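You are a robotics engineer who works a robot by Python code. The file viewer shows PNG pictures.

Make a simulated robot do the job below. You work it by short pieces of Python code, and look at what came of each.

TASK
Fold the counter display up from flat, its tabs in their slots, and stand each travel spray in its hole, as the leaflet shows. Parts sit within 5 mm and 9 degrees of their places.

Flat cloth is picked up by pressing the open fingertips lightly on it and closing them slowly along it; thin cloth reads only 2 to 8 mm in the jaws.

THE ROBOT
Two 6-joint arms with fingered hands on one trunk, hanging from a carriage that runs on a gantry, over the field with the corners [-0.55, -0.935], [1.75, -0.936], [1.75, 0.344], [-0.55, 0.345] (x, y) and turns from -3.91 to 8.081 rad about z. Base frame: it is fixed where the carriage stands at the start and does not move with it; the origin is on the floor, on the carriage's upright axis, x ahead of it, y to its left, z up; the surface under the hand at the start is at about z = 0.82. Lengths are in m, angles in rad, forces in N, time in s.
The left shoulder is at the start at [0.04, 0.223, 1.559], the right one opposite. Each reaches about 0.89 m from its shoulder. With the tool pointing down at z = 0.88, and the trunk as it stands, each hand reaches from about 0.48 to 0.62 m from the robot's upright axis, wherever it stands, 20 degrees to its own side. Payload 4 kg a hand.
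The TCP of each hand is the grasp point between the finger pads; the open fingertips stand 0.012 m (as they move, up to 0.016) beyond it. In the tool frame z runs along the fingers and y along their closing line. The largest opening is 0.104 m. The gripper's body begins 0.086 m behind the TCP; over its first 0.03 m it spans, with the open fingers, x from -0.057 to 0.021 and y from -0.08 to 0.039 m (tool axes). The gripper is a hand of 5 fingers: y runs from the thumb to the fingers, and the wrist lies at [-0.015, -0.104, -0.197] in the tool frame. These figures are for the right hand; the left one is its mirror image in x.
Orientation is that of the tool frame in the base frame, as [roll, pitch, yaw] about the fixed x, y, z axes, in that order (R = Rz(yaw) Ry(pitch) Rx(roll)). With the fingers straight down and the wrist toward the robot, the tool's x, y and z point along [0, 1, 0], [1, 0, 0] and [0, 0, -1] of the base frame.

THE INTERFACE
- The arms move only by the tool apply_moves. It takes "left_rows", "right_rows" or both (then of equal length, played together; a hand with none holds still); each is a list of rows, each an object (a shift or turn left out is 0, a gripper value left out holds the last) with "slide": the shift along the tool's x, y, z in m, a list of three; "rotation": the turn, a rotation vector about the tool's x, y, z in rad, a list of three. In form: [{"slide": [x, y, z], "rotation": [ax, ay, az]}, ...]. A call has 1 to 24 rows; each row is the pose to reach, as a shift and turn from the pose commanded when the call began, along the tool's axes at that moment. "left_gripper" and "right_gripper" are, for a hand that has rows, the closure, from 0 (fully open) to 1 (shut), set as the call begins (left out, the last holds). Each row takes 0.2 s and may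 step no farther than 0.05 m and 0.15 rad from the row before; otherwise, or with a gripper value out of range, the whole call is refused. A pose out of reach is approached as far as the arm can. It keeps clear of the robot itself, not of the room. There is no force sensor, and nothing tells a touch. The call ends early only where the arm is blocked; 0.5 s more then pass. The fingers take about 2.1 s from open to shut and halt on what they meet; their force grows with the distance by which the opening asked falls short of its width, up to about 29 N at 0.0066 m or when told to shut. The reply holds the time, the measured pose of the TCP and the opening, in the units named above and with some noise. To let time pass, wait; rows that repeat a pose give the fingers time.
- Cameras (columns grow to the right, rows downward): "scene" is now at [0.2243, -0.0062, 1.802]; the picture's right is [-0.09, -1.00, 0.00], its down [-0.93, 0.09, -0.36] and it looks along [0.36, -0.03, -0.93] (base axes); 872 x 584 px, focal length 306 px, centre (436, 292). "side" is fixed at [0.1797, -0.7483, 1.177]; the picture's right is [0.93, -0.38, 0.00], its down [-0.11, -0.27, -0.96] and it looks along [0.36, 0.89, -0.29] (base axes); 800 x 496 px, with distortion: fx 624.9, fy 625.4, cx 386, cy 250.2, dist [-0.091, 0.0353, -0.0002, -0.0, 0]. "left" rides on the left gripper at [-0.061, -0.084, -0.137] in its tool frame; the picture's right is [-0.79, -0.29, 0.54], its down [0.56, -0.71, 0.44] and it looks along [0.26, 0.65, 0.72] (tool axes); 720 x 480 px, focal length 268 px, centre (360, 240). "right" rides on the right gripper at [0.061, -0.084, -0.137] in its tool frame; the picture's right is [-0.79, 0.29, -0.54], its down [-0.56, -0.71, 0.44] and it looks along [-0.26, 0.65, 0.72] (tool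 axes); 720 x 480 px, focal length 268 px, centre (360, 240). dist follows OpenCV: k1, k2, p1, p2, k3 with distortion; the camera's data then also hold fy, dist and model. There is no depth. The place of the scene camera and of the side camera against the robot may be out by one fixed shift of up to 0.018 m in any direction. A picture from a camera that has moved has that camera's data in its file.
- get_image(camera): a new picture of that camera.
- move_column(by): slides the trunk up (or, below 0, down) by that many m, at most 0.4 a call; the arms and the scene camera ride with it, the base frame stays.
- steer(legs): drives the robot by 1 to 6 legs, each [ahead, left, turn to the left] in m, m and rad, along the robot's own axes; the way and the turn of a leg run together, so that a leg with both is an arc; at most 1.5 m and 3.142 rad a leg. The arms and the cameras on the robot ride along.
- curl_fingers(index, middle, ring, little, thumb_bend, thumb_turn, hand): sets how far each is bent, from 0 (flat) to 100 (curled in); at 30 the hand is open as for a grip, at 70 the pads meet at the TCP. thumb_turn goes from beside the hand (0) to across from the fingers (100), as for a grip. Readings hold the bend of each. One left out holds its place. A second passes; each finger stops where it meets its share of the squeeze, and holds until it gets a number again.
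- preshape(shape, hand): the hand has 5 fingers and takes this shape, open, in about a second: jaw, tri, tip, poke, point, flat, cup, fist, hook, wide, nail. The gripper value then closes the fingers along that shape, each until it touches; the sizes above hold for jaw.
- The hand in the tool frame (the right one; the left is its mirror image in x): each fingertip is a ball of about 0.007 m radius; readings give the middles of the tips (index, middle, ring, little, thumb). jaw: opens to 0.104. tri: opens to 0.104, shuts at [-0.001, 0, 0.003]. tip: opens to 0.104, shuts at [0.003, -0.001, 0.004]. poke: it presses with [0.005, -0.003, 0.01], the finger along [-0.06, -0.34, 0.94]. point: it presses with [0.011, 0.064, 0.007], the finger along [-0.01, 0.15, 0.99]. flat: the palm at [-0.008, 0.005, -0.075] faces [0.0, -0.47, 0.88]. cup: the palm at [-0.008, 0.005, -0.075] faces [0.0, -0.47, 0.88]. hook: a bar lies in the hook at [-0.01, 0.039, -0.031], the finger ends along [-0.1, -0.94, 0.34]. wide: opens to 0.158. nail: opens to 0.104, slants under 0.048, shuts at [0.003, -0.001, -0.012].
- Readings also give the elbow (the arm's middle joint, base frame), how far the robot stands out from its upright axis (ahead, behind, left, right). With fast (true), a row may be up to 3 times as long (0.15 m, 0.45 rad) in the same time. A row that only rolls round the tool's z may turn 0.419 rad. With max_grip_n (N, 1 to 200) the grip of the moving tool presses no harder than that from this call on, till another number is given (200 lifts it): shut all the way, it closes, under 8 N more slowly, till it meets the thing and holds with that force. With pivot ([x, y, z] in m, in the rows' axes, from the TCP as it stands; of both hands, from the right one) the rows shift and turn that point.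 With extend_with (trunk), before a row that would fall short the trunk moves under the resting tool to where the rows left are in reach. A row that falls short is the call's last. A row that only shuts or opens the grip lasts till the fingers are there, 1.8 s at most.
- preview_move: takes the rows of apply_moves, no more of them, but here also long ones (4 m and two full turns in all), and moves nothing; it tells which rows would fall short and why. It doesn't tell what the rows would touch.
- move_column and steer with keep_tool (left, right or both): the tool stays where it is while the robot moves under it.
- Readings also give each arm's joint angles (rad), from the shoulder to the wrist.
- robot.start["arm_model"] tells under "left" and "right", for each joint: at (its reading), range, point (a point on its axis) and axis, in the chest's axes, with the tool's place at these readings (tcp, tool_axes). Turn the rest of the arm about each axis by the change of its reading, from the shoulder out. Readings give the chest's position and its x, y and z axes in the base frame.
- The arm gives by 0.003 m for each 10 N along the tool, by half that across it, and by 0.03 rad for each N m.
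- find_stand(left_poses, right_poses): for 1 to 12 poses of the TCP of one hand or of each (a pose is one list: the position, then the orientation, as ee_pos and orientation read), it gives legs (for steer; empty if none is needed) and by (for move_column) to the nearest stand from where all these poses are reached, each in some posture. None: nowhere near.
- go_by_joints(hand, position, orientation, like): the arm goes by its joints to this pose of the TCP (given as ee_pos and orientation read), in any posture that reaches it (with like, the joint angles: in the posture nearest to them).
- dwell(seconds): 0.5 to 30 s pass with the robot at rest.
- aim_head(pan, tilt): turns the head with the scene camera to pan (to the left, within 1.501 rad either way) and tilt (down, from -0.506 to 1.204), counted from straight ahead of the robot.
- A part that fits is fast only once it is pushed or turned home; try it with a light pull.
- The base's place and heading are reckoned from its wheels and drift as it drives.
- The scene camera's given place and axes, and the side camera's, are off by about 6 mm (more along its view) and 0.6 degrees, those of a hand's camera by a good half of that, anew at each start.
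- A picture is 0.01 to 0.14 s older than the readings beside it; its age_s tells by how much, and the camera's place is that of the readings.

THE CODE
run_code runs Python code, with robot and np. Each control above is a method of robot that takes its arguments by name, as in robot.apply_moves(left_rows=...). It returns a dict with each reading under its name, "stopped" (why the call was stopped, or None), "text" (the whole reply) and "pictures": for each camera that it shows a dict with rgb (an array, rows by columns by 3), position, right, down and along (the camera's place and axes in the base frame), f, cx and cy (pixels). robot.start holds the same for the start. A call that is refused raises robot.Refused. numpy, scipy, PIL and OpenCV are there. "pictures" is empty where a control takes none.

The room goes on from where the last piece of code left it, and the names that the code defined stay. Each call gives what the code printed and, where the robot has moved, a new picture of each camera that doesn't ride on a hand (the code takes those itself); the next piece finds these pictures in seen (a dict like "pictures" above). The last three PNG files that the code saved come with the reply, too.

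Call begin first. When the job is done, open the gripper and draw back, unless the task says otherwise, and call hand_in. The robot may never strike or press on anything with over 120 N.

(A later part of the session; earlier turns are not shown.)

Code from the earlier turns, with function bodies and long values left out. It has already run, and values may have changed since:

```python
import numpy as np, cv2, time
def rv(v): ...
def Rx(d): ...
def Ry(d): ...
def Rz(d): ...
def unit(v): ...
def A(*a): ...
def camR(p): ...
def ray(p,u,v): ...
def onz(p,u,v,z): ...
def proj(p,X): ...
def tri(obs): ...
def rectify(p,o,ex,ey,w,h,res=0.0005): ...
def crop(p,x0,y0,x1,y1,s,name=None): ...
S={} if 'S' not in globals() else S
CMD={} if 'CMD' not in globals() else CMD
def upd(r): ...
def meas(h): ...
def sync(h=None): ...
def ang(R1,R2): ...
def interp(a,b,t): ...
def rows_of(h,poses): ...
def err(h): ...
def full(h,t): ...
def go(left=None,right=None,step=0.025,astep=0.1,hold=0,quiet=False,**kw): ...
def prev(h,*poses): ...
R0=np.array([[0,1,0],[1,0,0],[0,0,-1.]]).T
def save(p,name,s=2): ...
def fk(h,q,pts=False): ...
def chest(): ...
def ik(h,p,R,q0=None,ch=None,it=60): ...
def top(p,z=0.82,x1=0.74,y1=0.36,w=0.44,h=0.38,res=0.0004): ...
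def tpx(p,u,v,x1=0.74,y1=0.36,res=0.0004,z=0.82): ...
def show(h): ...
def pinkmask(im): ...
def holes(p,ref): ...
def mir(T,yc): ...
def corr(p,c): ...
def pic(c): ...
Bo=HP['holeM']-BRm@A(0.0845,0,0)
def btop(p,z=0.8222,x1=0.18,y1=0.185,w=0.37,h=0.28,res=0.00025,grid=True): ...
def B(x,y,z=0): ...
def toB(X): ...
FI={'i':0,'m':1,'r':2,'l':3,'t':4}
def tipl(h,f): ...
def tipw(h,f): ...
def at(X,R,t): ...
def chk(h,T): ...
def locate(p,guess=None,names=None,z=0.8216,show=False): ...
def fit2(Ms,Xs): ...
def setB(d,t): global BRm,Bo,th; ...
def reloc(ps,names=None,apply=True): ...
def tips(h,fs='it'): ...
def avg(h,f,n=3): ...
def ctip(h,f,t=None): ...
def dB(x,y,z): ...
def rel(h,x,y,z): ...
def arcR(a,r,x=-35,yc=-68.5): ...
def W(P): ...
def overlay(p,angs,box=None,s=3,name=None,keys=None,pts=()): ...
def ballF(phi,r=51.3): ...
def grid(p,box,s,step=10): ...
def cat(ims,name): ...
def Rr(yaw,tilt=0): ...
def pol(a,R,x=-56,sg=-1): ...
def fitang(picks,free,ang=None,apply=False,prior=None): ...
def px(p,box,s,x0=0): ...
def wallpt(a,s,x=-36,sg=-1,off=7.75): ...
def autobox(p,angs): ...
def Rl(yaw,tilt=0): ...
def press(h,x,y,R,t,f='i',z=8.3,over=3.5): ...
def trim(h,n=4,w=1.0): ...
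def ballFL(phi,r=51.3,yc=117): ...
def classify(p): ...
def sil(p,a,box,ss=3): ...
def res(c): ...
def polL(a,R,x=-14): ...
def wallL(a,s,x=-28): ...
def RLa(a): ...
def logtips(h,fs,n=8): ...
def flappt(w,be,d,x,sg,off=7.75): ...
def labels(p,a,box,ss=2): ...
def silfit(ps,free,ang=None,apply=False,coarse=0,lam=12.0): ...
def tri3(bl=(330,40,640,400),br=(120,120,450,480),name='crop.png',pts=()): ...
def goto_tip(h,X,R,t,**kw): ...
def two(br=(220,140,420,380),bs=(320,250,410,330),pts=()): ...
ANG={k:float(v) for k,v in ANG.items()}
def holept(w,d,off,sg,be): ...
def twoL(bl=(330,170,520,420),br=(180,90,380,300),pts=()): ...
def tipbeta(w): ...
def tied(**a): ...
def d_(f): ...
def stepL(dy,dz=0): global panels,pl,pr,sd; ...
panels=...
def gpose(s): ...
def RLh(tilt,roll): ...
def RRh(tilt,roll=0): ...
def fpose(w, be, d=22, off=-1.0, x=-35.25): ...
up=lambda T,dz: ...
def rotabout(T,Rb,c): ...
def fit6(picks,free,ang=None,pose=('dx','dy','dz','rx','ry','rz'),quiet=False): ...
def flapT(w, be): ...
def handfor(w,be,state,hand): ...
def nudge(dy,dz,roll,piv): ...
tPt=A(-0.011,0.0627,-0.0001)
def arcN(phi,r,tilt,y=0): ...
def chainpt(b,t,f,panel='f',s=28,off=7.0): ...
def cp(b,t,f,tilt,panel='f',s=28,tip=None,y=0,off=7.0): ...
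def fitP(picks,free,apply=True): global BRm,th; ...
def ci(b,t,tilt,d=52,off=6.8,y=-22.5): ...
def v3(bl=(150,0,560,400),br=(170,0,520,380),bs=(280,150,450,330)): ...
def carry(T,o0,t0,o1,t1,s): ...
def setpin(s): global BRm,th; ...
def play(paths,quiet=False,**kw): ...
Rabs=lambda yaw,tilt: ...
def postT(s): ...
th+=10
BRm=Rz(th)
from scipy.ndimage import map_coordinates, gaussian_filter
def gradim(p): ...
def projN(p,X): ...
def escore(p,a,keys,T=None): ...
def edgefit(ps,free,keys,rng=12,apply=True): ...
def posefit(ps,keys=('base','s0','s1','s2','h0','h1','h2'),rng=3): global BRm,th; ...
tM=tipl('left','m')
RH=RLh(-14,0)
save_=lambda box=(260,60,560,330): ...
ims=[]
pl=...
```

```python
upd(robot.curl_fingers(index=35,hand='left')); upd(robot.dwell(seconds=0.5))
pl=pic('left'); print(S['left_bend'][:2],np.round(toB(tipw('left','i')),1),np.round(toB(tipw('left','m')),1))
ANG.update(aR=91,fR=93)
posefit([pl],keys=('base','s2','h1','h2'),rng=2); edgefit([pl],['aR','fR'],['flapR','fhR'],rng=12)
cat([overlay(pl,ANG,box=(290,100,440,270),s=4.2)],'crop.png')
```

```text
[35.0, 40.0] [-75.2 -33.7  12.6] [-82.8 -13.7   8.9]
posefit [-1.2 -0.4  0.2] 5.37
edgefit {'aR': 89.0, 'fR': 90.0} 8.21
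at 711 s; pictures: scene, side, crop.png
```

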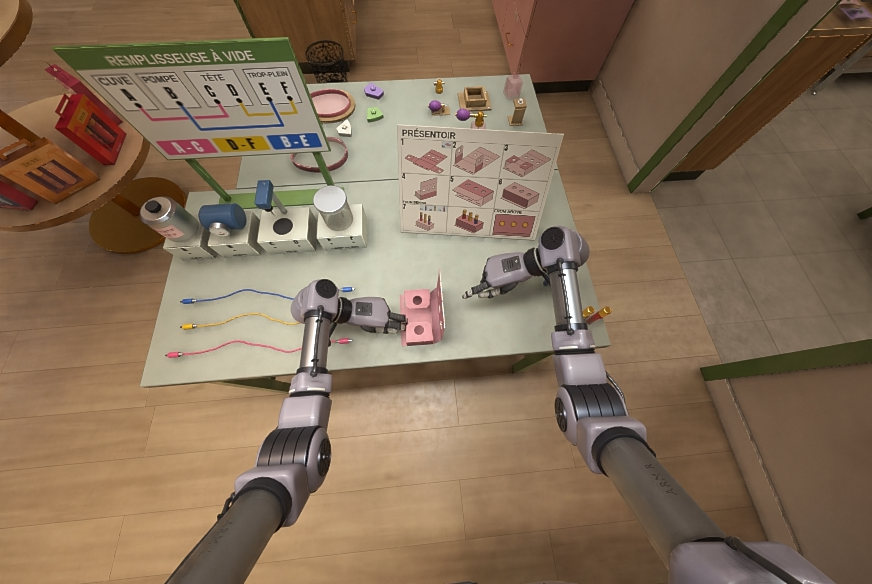

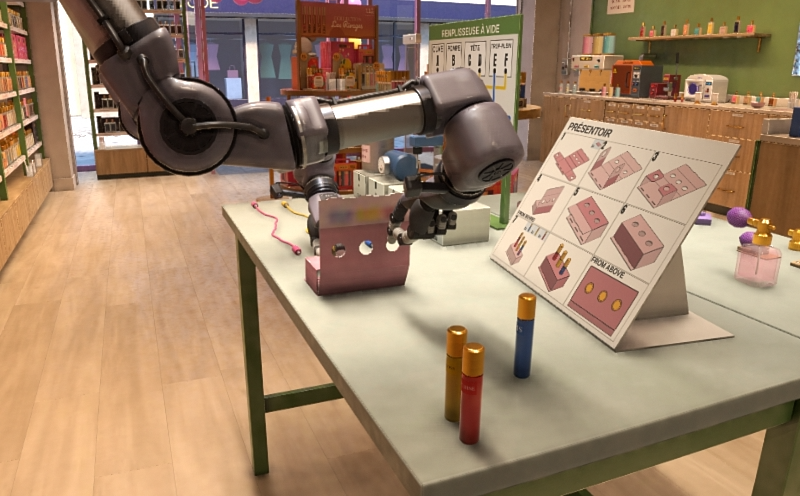

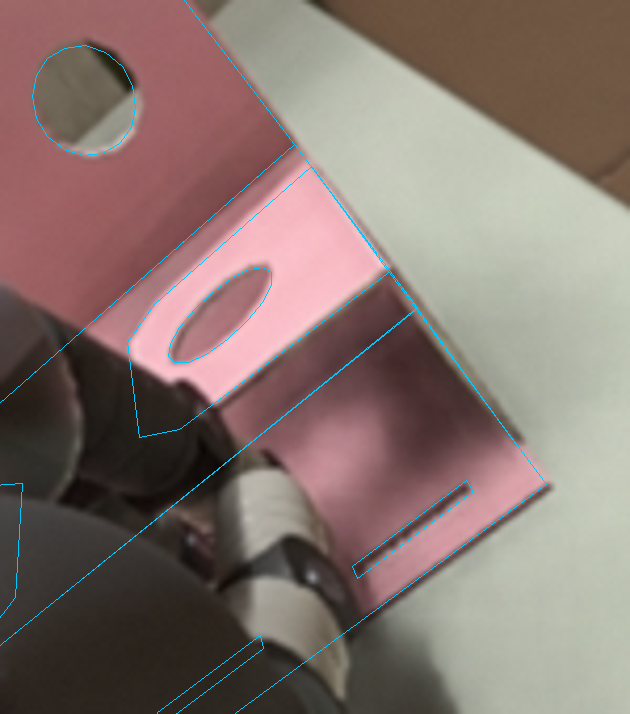

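```python
def liftL(bend):
    global pl
    RH=RLh(-14,0); tI4=A(-0.0102,0.0457,0.0044)
    go(left=at(B(-95,15,25),RH,tI4),quiet=True)
    upd(robot.curl_fingers(index=40,middle=35,hand='left'))
    go(left=at(B(-80,15,13),RH,tI4),step=0.006,hold=1,quiet=True)
    a=avg('left','i',n=2); print(np.round(a,1).tolist())
    dx=-81.5-a[0][0]
    go(left=at(B(-80+dx,15,13),RH,tI4),quiet=True)
    go(left=at(B(-80+dx,15,5),RH,tI4),step=0.003,hold=1,quiet=True)
    print(np.round(avg('left','i',n=2),1).tolist())
    for b_ in (26,20,bend):
        upd(robot.curl_fingers(middle=b_,hand='left')); print(S['left_bend'][:2],np.round(toB(tipw('left','i')),1),np.round(toB(tipw('left','m')),1))
    sc=pic('scene')
    upd(robot.curl_fingers(middle=35,hand='left')); upd(robot.dwell(seconds=0.5))
    go(left=rel('left',-2,0,8),step=0.004,quiet=True); go(left=rel('left',-20,0,15),quiet=True)
    return sc
def lookfront():
    global pl
    go(left=at(B(-100,72,80),RLh(-13,0),tPt),quiet=True,hold=1)
    pl=pic('left'); posefit([pl]); edgefit([pl],['aR','fR'],['flapR','fhR'],rng=9); edgefit([pl],['aL','fL'],['flapL','fhL'],rng=9)
go(left=rel('left',-2,0,8),step=0.004,quiet=True); go(left=rel('left',-16,0,12),quiet=True)
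sc=liftL(16)
ANG.update(aL=92,fL=91); lookfront()
cat([overlay(pl,ANG,box=(310,100,580,330),s=4),crop(sc,370,275,450,355,8)],'crop.png')
```

```text
[[-84.4, 12.2, 13.5], [-2.5, 4.3, 0.4]]
[[-81.3, 15.5, 6.9], [0.9, 4.0, 1.6]]
[41.0, 26.0] [-82.4  16.6   8.2] [-62.8  36.5  12.6]
[39.0, 20.0] [-79.2  13.1   6.4] [-51.6  33.7  15.6]
[38.0, 16.0] [-78.1  12.9   6.6] [-47.3  32.9  18.9]
posefit [ 3.9 -3.9  0.3] 3.17
edgefit {'aR': 79.5, 'fR': 90.5} 5.67
edgefit {'aL': 82.0, 'fL': 89.5} 5.63
at 727 s; pictures: scene, side, crop.png
```

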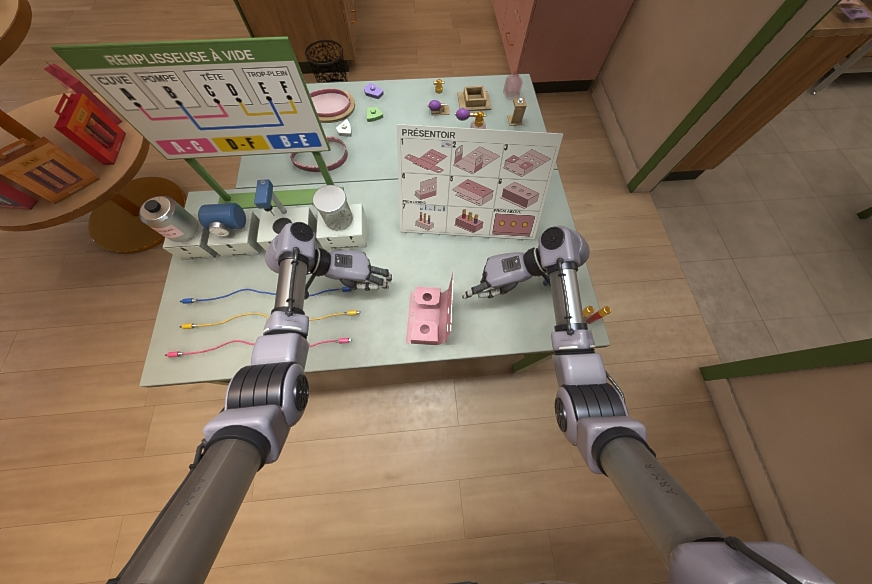

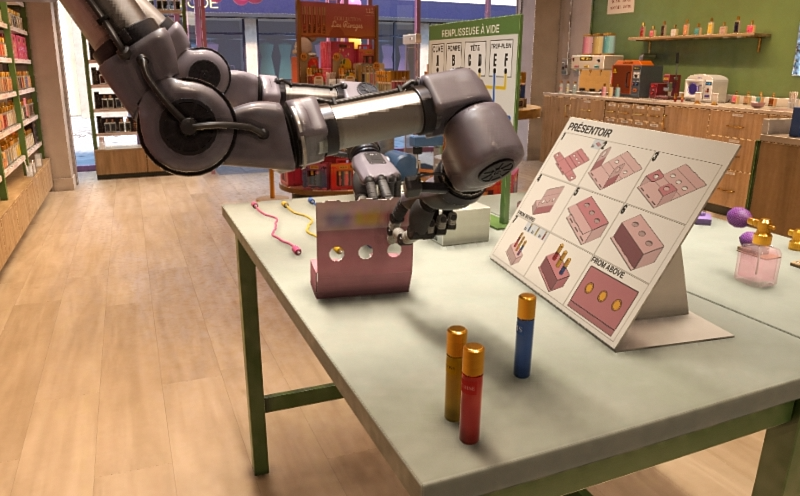

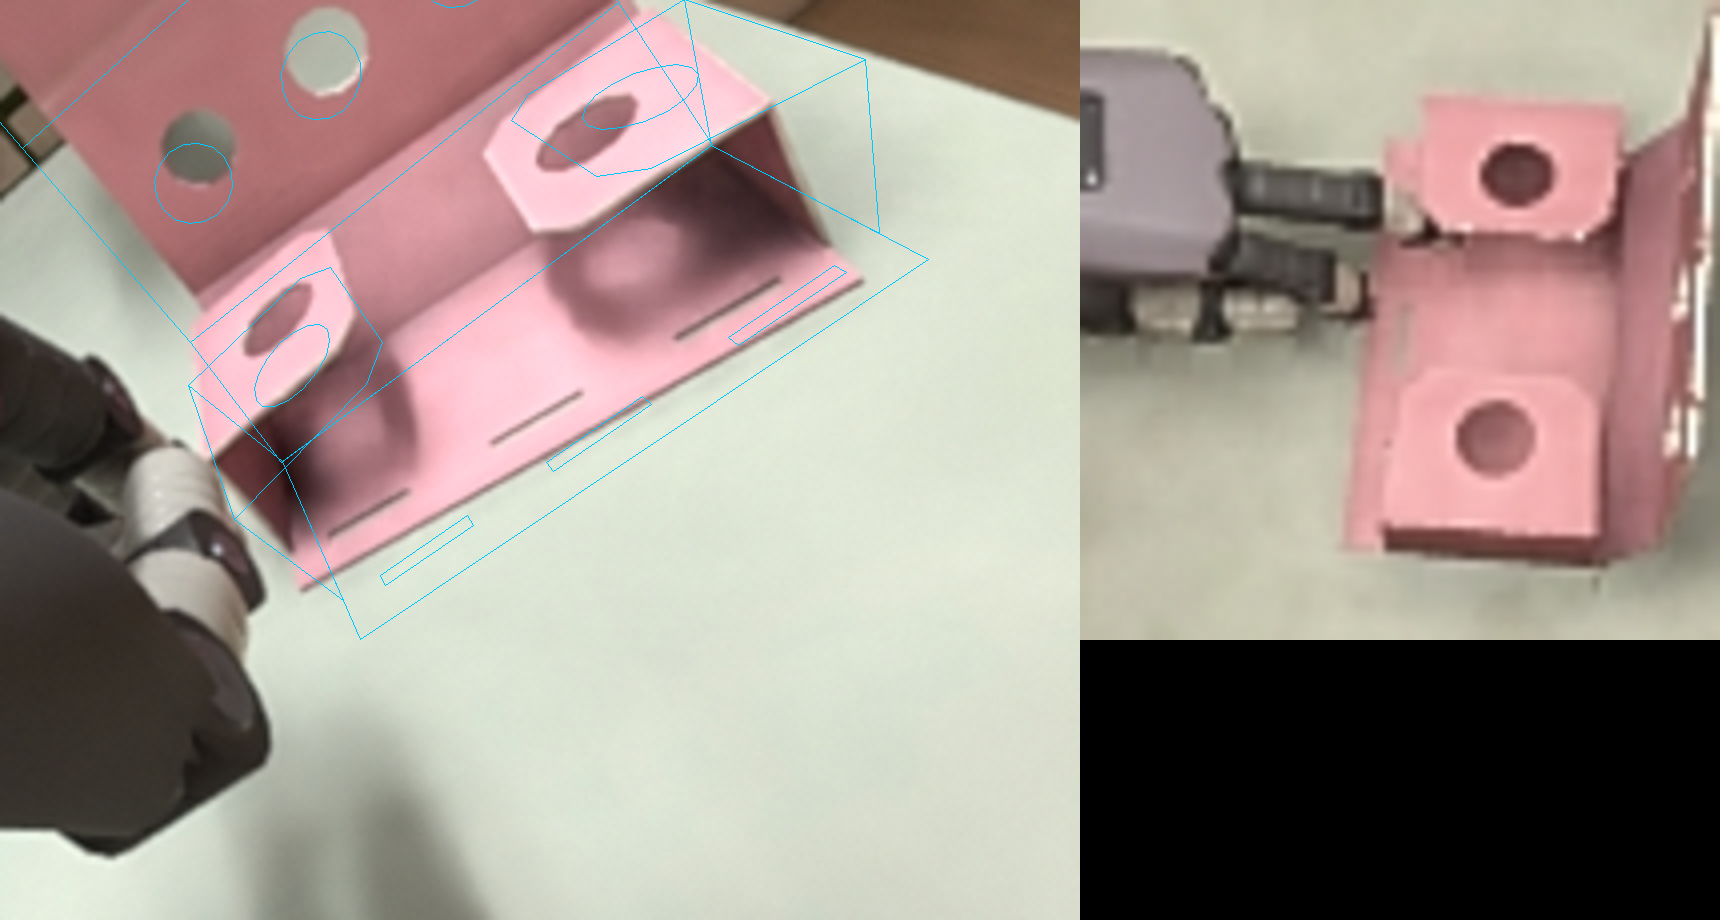

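```python
fb=px(pl,(310,100,580,330),4,0)
picks=[fb('flapR',5,771,103),fb('flapR',0,652,5),fb('flapR',4,584,226),fb('flapR',3,533,233),fb('flapR',2,484,153),fb('fhR',None,586,134),fb('wallR',3,827,243),fb('base',2,863,280),fb('base',3,302,589),fb('flapL',2,328,229),fb('flapL',1,300,235),fb('flapL',3,354,313),fb('flapL',4,334,355),fb('flapL',5,213,460),fb('flapL',0,188,326),fb('fhL',None,278,320),fb('wallL',3,292,551),fb('h1',None,327,52),fb('h0',None,198,147),fb('s1',None,537,416),fb('s2',None,727,307),fb('s0',None,369,512)]
ANG.update(aR=90,fR=91,aL=92,fL=92)
fitP(picks,['aR','fR','aL','fL','b']); print(Bo,th)
cat([overlay(pl,ANG,box=(310,100,580,330),s=4)],'crop.png')
```

```text
{'aR': 89.9, 'fR': 92.4, 'aL': 87.4, 'fL': 85.6, 'b': 67.9, 'dx': 17.5, 'dy': -3.1, 'rz': -8.7} res [ 0.3 -0.4  0.2  0.4 -2.  -0.1 -0.  -0.3  0.3  0.7  0.3  0.1 -0.3  0.8 -0.8 -0.4  0.3 -0.4  0.2  0.2  0.6  0.3  0.1 -0.3 -0.3 -1.2 -2.2  0.4  1.1  0.3 -0.
  0.3  1.1 -0.4 -0.5 -0.7 -0.3  0.4  0.4  0.3  0.1  0.7  1.  -0.1]
[0.4953 0.1167 0.8216] -98.79072935515514
at 727 s; pictures: crop.png
```

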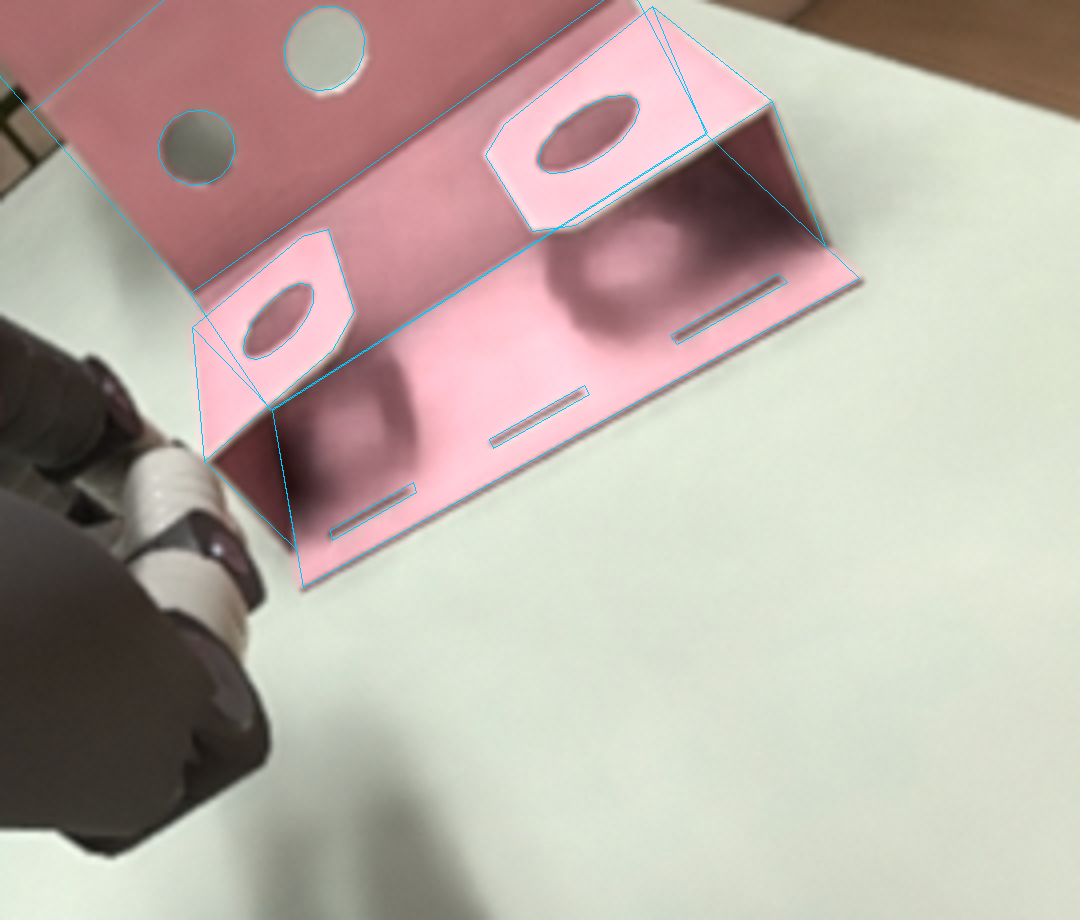

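```python
upd(robot.preshape(shape='point',hand='left')); 
go(right=rel('right',30,0,40),quiet=True)
upd(robot.preshape(shape='tip',hand='right'))
RH=RLh(-12,0)
go(left=at(B(-105,-2,45),RH,tPt),right=up(ci(62,25,-35,d=56,off=50),0.02),right_gripper=0.52,hold=5,quiet=True)
show('left');show('right')
pr=pic('right');sd=pic('side');pl=pic('left')
ANG.update(b=62,t=26,f=0)
r_=silfit([pl,pr,sd],['dx','dy','dth'],apply=True); r_=silfit([pl,pr,sd],['b','t'],apply=True)
go(left=at(B(-95,-2,20),RH,tPt),quiet=True)
go(left=at(B(-58,-2,14),RH,tPt),step=0.008,hold=1,quiet=True)
print(np.round(avg('left','i',n=2),1).tolist())
go(left=at(B(-58,-2,3.5),RH,tPt),step=0.003,hold=1,quiet=True)
print(np.round(avg('left','i',n=2),1).tolist(),S['left_fingertips'][0])
pr=pic('right');sd=pic('side');pl=pic('left')
v3()
```

```text
left point [29.0, 100.0, 100.0, 100.0, 98.0, 88.0] 0.096 [[-12.5, 62.5, -1.2], [10.3, -6.6, -56.7], [26.1, -10.3, -62.4], [42.1, -10.0, -66.8], [-16.6, 30.1, -26.7]]
right tip [51.0, 93.0, 95.0, 96.0, 51.0, 100.0] 0.0502 [[8.2, 30.9, 4.8], [-9.9, -2.7, -46.2], [-26.5, -6.7, -55.4], [-42.4, -8.8, -61.9], [0.2, -33.4, 2.5]]
['left', 'right', 'side'] {'dx': -2.5, 'dy': 0.5, 'dth': 0.3}
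['left', 'right', 'side'] {'b': 61.5, 't': 29.0}
[[-61.9, -4.7, 16.0], [-0.7, 3.7, 1.3]]
[[-61.6, -4.4, 5.1], [-0.2, 4.6, 1.7]] [-0.0127, 0.0635, 0.0001]
at 735 s; pictures: scene, side, crop.png
```

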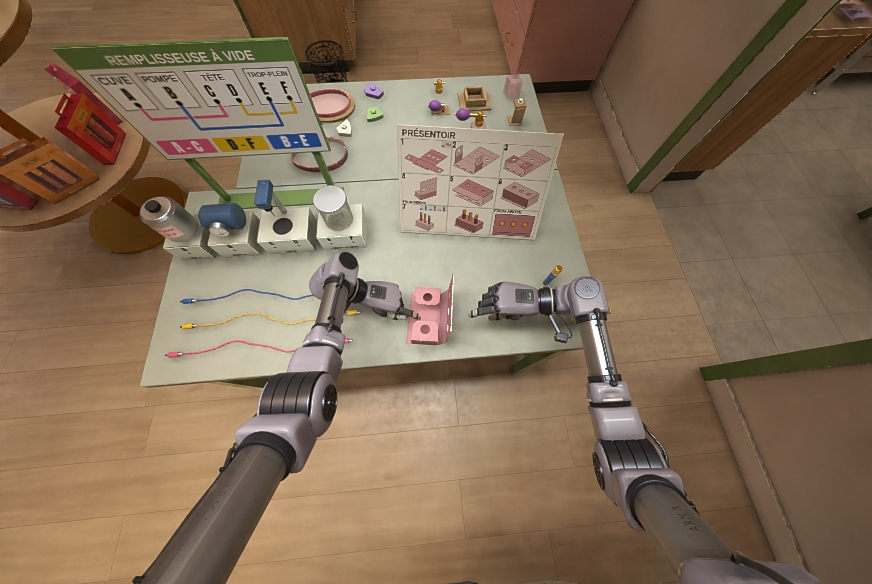

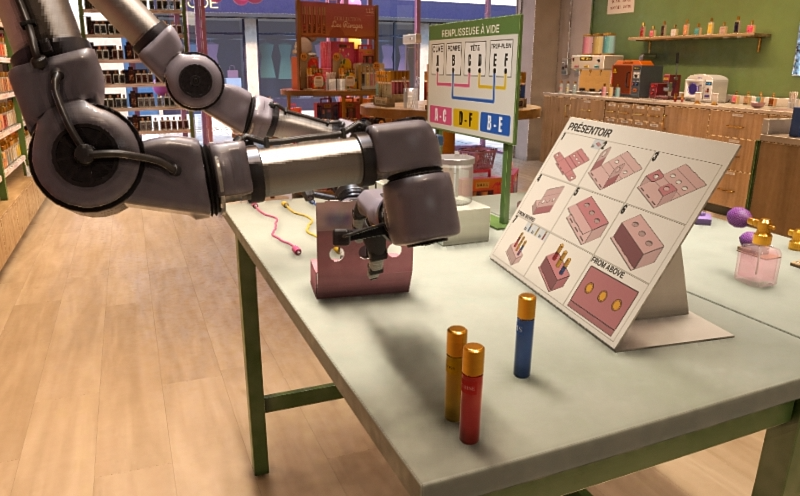

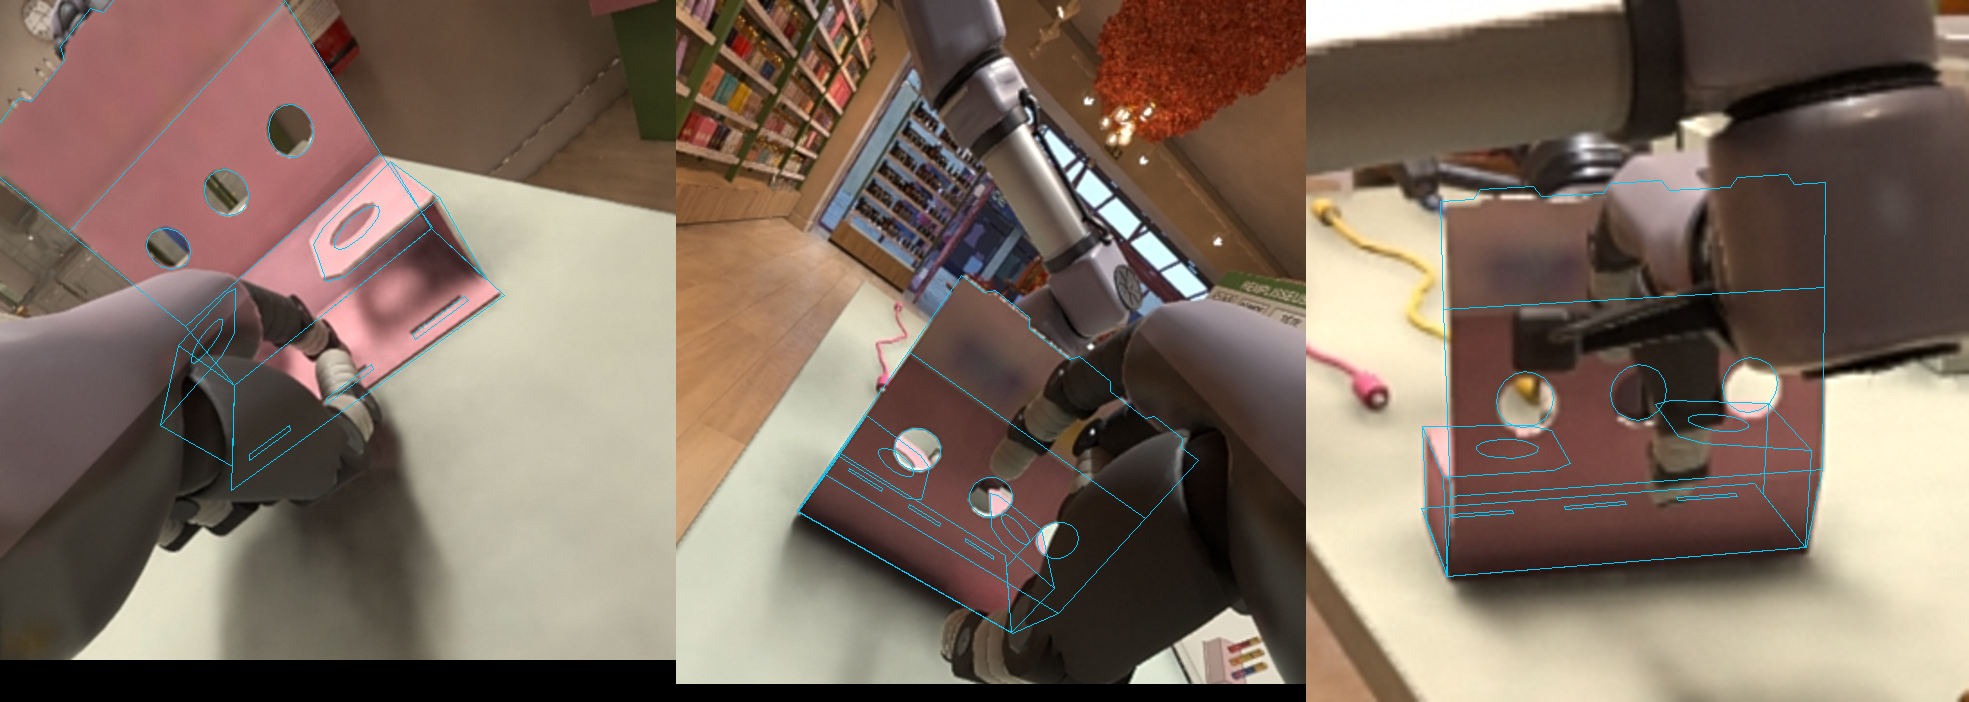

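```python
import inspect
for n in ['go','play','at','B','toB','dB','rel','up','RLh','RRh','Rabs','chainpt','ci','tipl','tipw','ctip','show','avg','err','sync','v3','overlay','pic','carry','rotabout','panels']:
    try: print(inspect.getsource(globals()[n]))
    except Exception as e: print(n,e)
pl=pic('left');pr=pic('right');sd=pic('side');sc=pic('scene')
v3()
from PIL import Image
Image.fromarray(sc['rgb']).save('sc.png')
```

```text
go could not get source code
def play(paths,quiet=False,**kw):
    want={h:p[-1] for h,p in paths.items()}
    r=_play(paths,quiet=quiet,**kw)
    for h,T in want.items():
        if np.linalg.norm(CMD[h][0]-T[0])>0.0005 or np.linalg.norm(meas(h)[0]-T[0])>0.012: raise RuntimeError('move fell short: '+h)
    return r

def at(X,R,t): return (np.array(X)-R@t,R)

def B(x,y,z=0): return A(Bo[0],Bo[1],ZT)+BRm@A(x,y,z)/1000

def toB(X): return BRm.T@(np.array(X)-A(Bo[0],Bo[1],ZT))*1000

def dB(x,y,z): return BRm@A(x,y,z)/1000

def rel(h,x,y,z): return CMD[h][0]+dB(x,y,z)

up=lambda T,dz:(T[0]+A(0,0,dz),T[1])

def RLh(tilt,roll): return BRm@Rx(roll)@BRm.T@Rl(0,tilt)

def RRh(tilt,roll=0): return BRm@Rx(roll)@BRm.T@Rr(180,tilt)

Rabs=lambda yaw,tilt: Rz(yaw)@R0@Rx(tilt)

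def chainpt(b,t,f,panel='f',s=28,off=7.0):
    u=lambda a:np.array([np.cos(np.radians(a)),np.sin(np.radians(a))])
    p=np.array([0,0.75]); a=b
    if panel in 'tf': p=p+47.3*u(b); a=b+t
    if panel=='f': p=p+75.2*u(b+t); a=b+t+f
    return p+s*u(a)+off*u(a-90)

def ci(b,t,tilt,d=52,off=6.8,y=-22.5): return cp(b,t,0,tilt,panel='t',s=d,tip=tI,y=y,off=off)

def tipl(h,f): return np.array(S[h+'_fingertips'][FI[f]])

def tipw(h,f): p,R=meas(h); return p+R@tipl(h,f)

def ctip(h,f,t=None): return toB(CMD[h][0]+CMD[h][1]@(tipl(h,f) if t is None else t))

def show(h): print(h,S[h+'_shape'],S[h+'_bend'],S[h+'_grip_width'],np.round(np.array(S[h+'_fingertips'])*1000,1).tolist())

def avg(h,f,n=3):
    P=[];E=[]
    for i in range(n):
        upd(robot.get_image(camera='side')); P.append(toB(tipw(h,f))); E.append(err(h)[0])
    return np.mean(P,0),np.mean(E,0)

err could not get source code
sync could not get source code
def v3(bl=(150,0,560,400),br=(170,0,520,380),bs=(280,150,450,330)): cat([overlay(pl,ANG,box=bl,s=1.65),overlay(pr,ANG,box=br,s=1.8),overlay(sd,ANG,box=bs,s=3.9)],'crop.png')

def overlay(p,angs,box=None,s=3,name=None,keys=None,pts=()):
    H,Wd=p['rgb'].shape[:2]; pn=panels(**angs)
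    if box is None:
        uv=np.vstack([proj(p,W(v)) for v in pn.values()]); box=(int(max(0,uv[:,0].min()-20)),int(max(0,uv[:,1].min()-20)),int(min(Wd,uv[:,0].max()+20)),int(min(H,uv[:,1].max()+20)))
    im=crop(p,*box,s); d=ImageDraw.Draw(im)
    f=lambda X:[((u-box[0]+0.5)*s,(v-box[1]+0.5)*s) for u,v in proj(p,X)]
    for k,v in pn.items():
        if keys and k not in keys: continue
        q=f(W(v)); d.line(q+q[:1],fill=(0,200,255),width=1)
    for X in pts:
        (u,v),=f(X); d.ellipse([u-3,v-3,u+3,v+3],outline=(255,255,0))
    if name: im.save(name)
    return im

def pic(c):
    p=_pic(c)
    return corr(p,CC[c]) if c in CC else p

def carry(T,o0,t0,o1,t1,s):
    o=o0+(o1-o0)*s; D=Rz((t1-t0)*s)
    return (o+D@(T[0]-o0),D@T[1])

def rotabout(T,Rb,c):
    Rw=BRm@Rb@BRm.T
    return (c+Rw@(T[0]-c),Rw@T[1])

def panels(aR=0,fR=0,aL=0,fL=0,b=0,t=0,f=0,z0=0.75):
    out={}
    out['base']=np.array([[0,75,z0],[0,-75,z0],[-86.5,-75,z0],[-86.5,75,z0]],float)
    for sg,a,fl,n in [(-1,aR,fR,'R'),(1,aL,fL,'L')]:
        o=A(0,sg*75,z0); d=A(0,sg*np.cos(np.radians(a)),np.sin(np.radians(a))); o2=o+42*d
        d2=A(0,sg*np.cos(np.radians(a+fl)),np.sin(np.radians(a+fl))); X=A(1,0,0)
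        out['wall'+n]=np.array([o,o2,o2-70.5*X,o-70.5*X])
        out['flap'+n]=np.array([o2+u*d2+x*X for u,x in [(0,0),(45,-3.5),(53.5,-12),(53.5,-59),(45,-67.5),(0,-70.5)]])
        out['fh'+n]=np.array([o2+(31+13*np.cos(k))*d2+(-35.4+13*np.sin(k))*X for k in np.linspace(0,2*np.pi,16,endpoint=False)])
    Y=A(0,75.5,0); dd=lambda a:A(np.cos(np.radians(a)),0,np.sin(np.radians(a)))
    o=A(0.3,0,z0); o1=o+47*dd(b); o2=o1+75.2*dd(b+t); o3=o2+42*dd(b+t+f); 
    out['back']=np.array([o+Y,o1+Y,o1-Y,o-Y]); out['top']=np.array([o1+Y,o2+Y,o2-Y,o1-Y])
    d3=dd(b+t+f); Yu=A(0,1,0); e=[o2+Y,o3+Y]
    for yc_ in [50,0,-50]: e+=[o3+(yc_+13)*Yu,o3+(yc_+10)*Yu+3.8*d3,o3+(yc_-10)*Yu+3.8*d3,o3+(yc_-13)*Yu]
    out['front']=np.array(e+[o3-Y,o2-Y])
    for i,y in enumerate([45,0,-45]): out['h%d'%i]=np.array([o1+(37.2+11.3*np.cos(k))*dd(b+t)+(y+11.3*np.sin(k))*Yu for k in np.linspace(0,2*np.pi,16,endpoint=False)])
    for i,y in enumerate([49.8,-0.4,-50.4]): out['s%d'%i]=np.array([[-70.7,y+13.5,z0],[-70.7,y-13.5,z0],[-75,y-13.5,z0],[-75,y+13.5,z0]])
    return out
at 735 s; pictures: crop.png, sc.png
```

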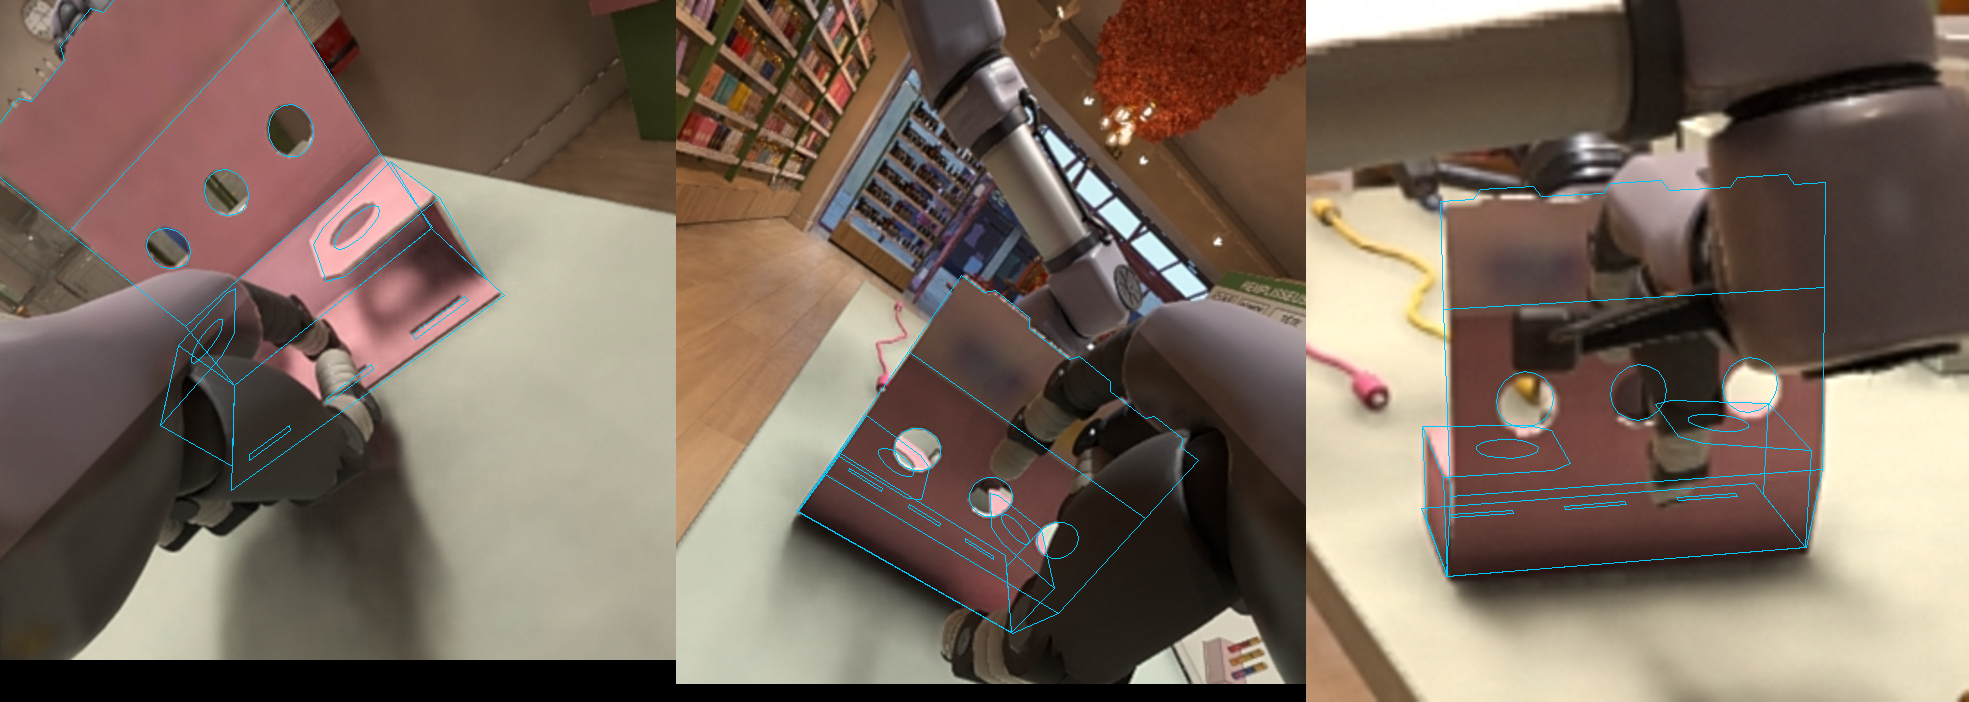

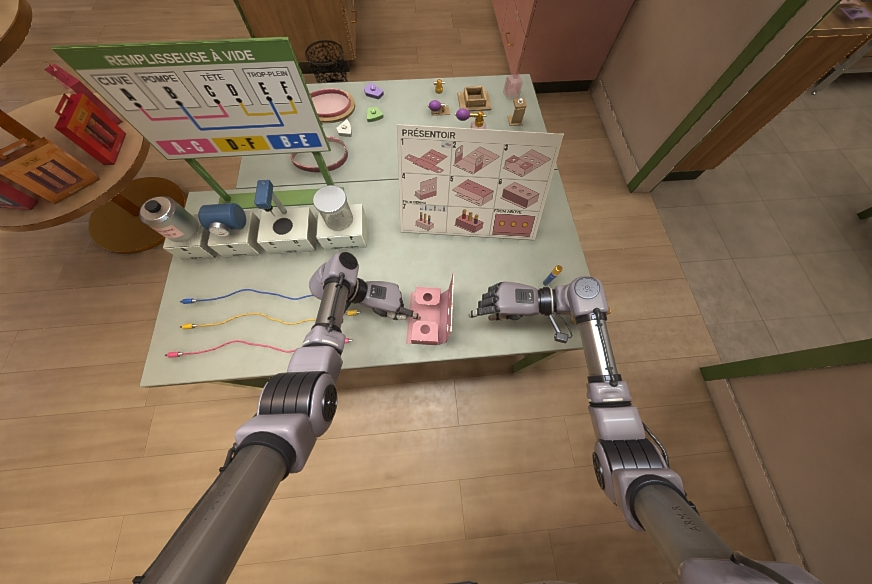

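```python
for h in ['left','right']:
    p,R=meas(h); print(h,np.round(toB(p),1)); print(np.round(BRm.T@R,2)); show(h)
    for f in ['index','middle','ring','little','thumb']:
        try: print(f,np.round(toB(tipw(h,f)),1))
        except Exception as e: print(FI); break
    wx=0.015 if h=='left' else -0.015
    print('wrist',np.round(toB(p+R@A(wx,-0.104,-0.197)),1),'palm',np.round(toB(p+R@A(0,0.005,-0.075)),1))
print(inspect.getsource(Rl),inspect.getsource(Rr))
print(R0)
```

```text
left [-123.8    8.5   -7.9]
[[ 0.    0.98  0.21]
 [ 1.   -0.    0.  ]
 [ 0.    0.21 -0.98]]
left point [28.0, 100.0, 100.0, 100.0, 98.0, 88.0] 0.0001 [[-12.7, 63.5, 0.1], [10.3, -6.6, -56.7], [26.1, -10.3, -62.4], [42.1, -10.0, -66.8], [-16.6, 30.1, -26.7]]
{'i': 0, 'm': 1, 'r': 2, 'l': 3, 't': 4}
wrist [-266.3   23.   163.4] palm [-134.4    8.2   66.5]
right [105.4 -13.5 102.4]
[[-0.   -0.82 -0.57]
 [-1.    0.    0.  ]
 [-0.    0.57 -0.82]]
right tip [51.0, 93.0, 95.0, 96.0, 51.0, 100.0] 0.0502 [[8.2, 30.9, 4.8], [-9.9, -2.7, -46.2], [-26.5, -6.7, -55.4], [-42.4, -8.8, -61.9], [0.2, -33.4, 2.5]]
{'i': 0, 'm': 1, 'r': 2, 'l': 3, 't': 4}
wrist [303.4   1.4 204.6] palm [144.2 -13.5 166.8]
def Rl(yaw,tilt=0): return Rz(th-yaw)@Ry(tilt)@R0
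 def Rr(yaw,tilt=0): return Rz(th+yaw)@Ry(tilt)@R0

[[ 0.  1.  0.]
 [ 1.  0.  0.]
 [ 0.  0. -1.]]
at 735 s; pictures: none, as the robot has not moved
```

```python
go(left=(rel('left',0,0,-2),CMD['left'][1]),quiet=True)
print(avg('left','i'))
go(right=ci(62,27,-35,d=56,off=30),quiet=True)
go(right=ci(62,27,-35,d=56,off=12),quiet=True,step=0.01)
print(avg('right','i'), chainpt(62,27,0,'t',56,12))
play({'right':[ci(b,28+(b-62)/28*4,-35,d=56) for b in np.linspace(62,90,12)]},quiet=True)
print(avg('right','i'),avg('left','i'))
ANG.update(b=90,t=32)
pl=pic('left');pr=pic('right');sd=pic('side');v3()
```

```text
(array([-59.523 ,  -4.178 ,   6.1555]), array([-0.5702,  3.1922,  2.4339]))
(array([ 33.4703, -20.0724,  98.8278]), array([2.1837, 0.9716, 0.8091])) [35.1815 98.2955]
(array([-24.5966, -21.7683,  99.1814]), array([-0.2409, -1.071 , -1.2396])) (array([-61.0609,  -2.2662,   6.2972]), array([-0.7702,  2.6922,  3.9339]))
at 740 s; pictures: scene, side, crop.png
```

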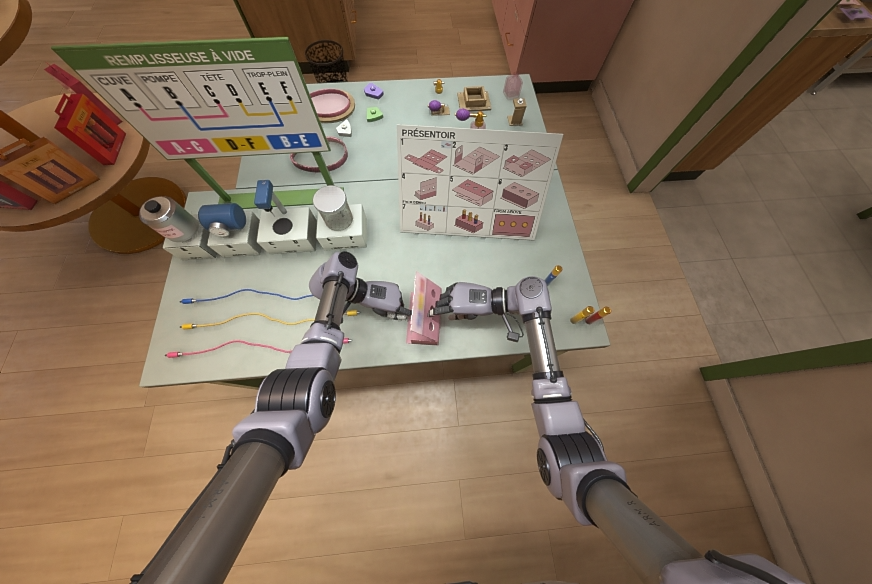

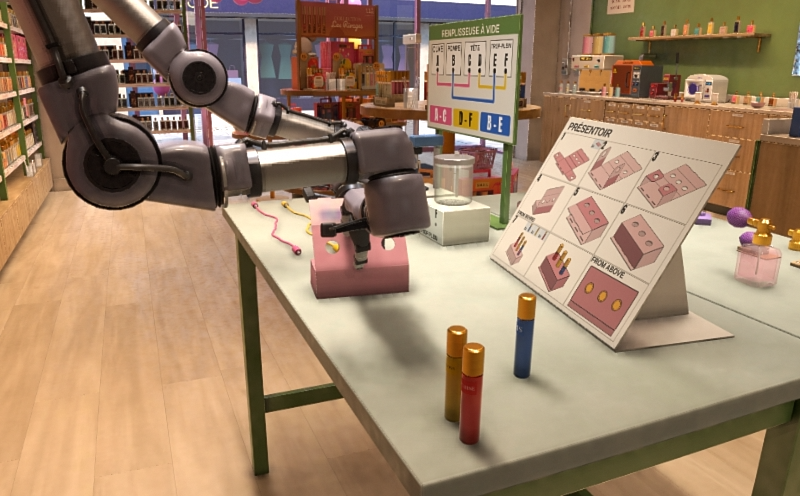

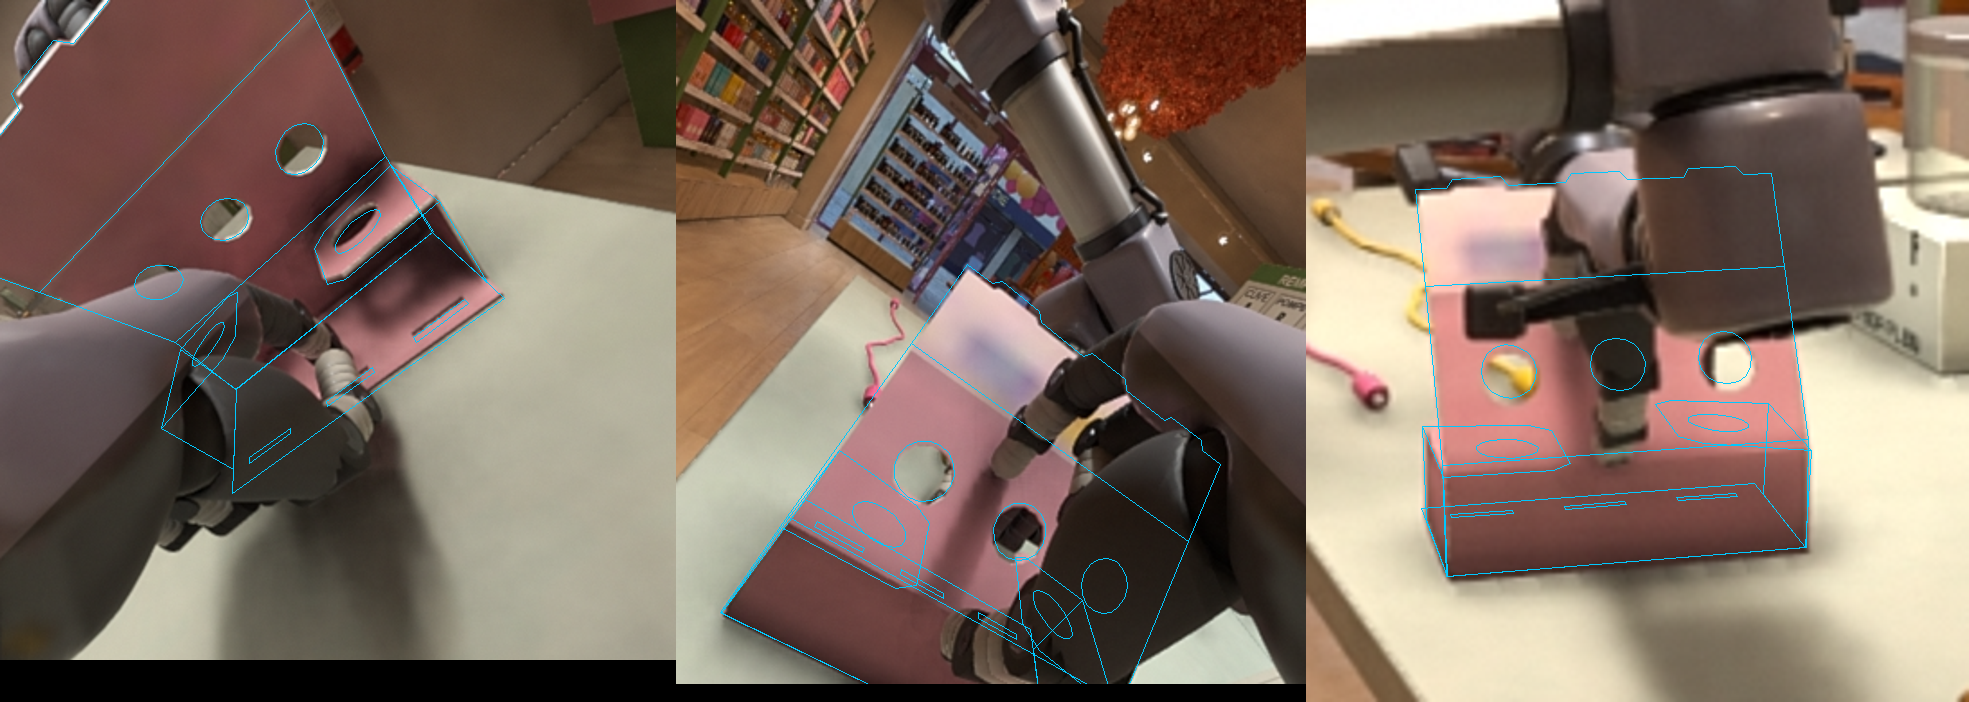

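```python
keys=np.array([(32,-35,56),(40,-32,54),(52,-29,50),(65,-25,50),(80,-22,50),(88,-21,50),(95,-20,50)],float)
def topP(t,dd=0,off=6.8):
    return ci(90,t,np.interp(t,keys[:,0],keys[:,1]),d=np.interp(t,keys[:,0],keys[:,2])+dd,off=off)
play({'right':[topP(t) for t in np.linspace(32,62,12)]},quiet=True)
print(avg('right','i'),avg('left','i'),np.round(toB(tipw('right','t')),1))
ANG.update(b=90,t=62)
pl=pic('left');pr=pic('right');sd=pic('side');v3()
```

```text
(array([-38.6551, -22.1804,  75.9957]), array([ 0.0173, -2.288 , -1.764 ])) (array([-61.2714,  -1.9437,   6.3379]), array([-0.5702,  2.8922,  3.9339])) [ 19.8 -13.6  49.4]
at 743 s; pictures: scene, side, crop.png
```

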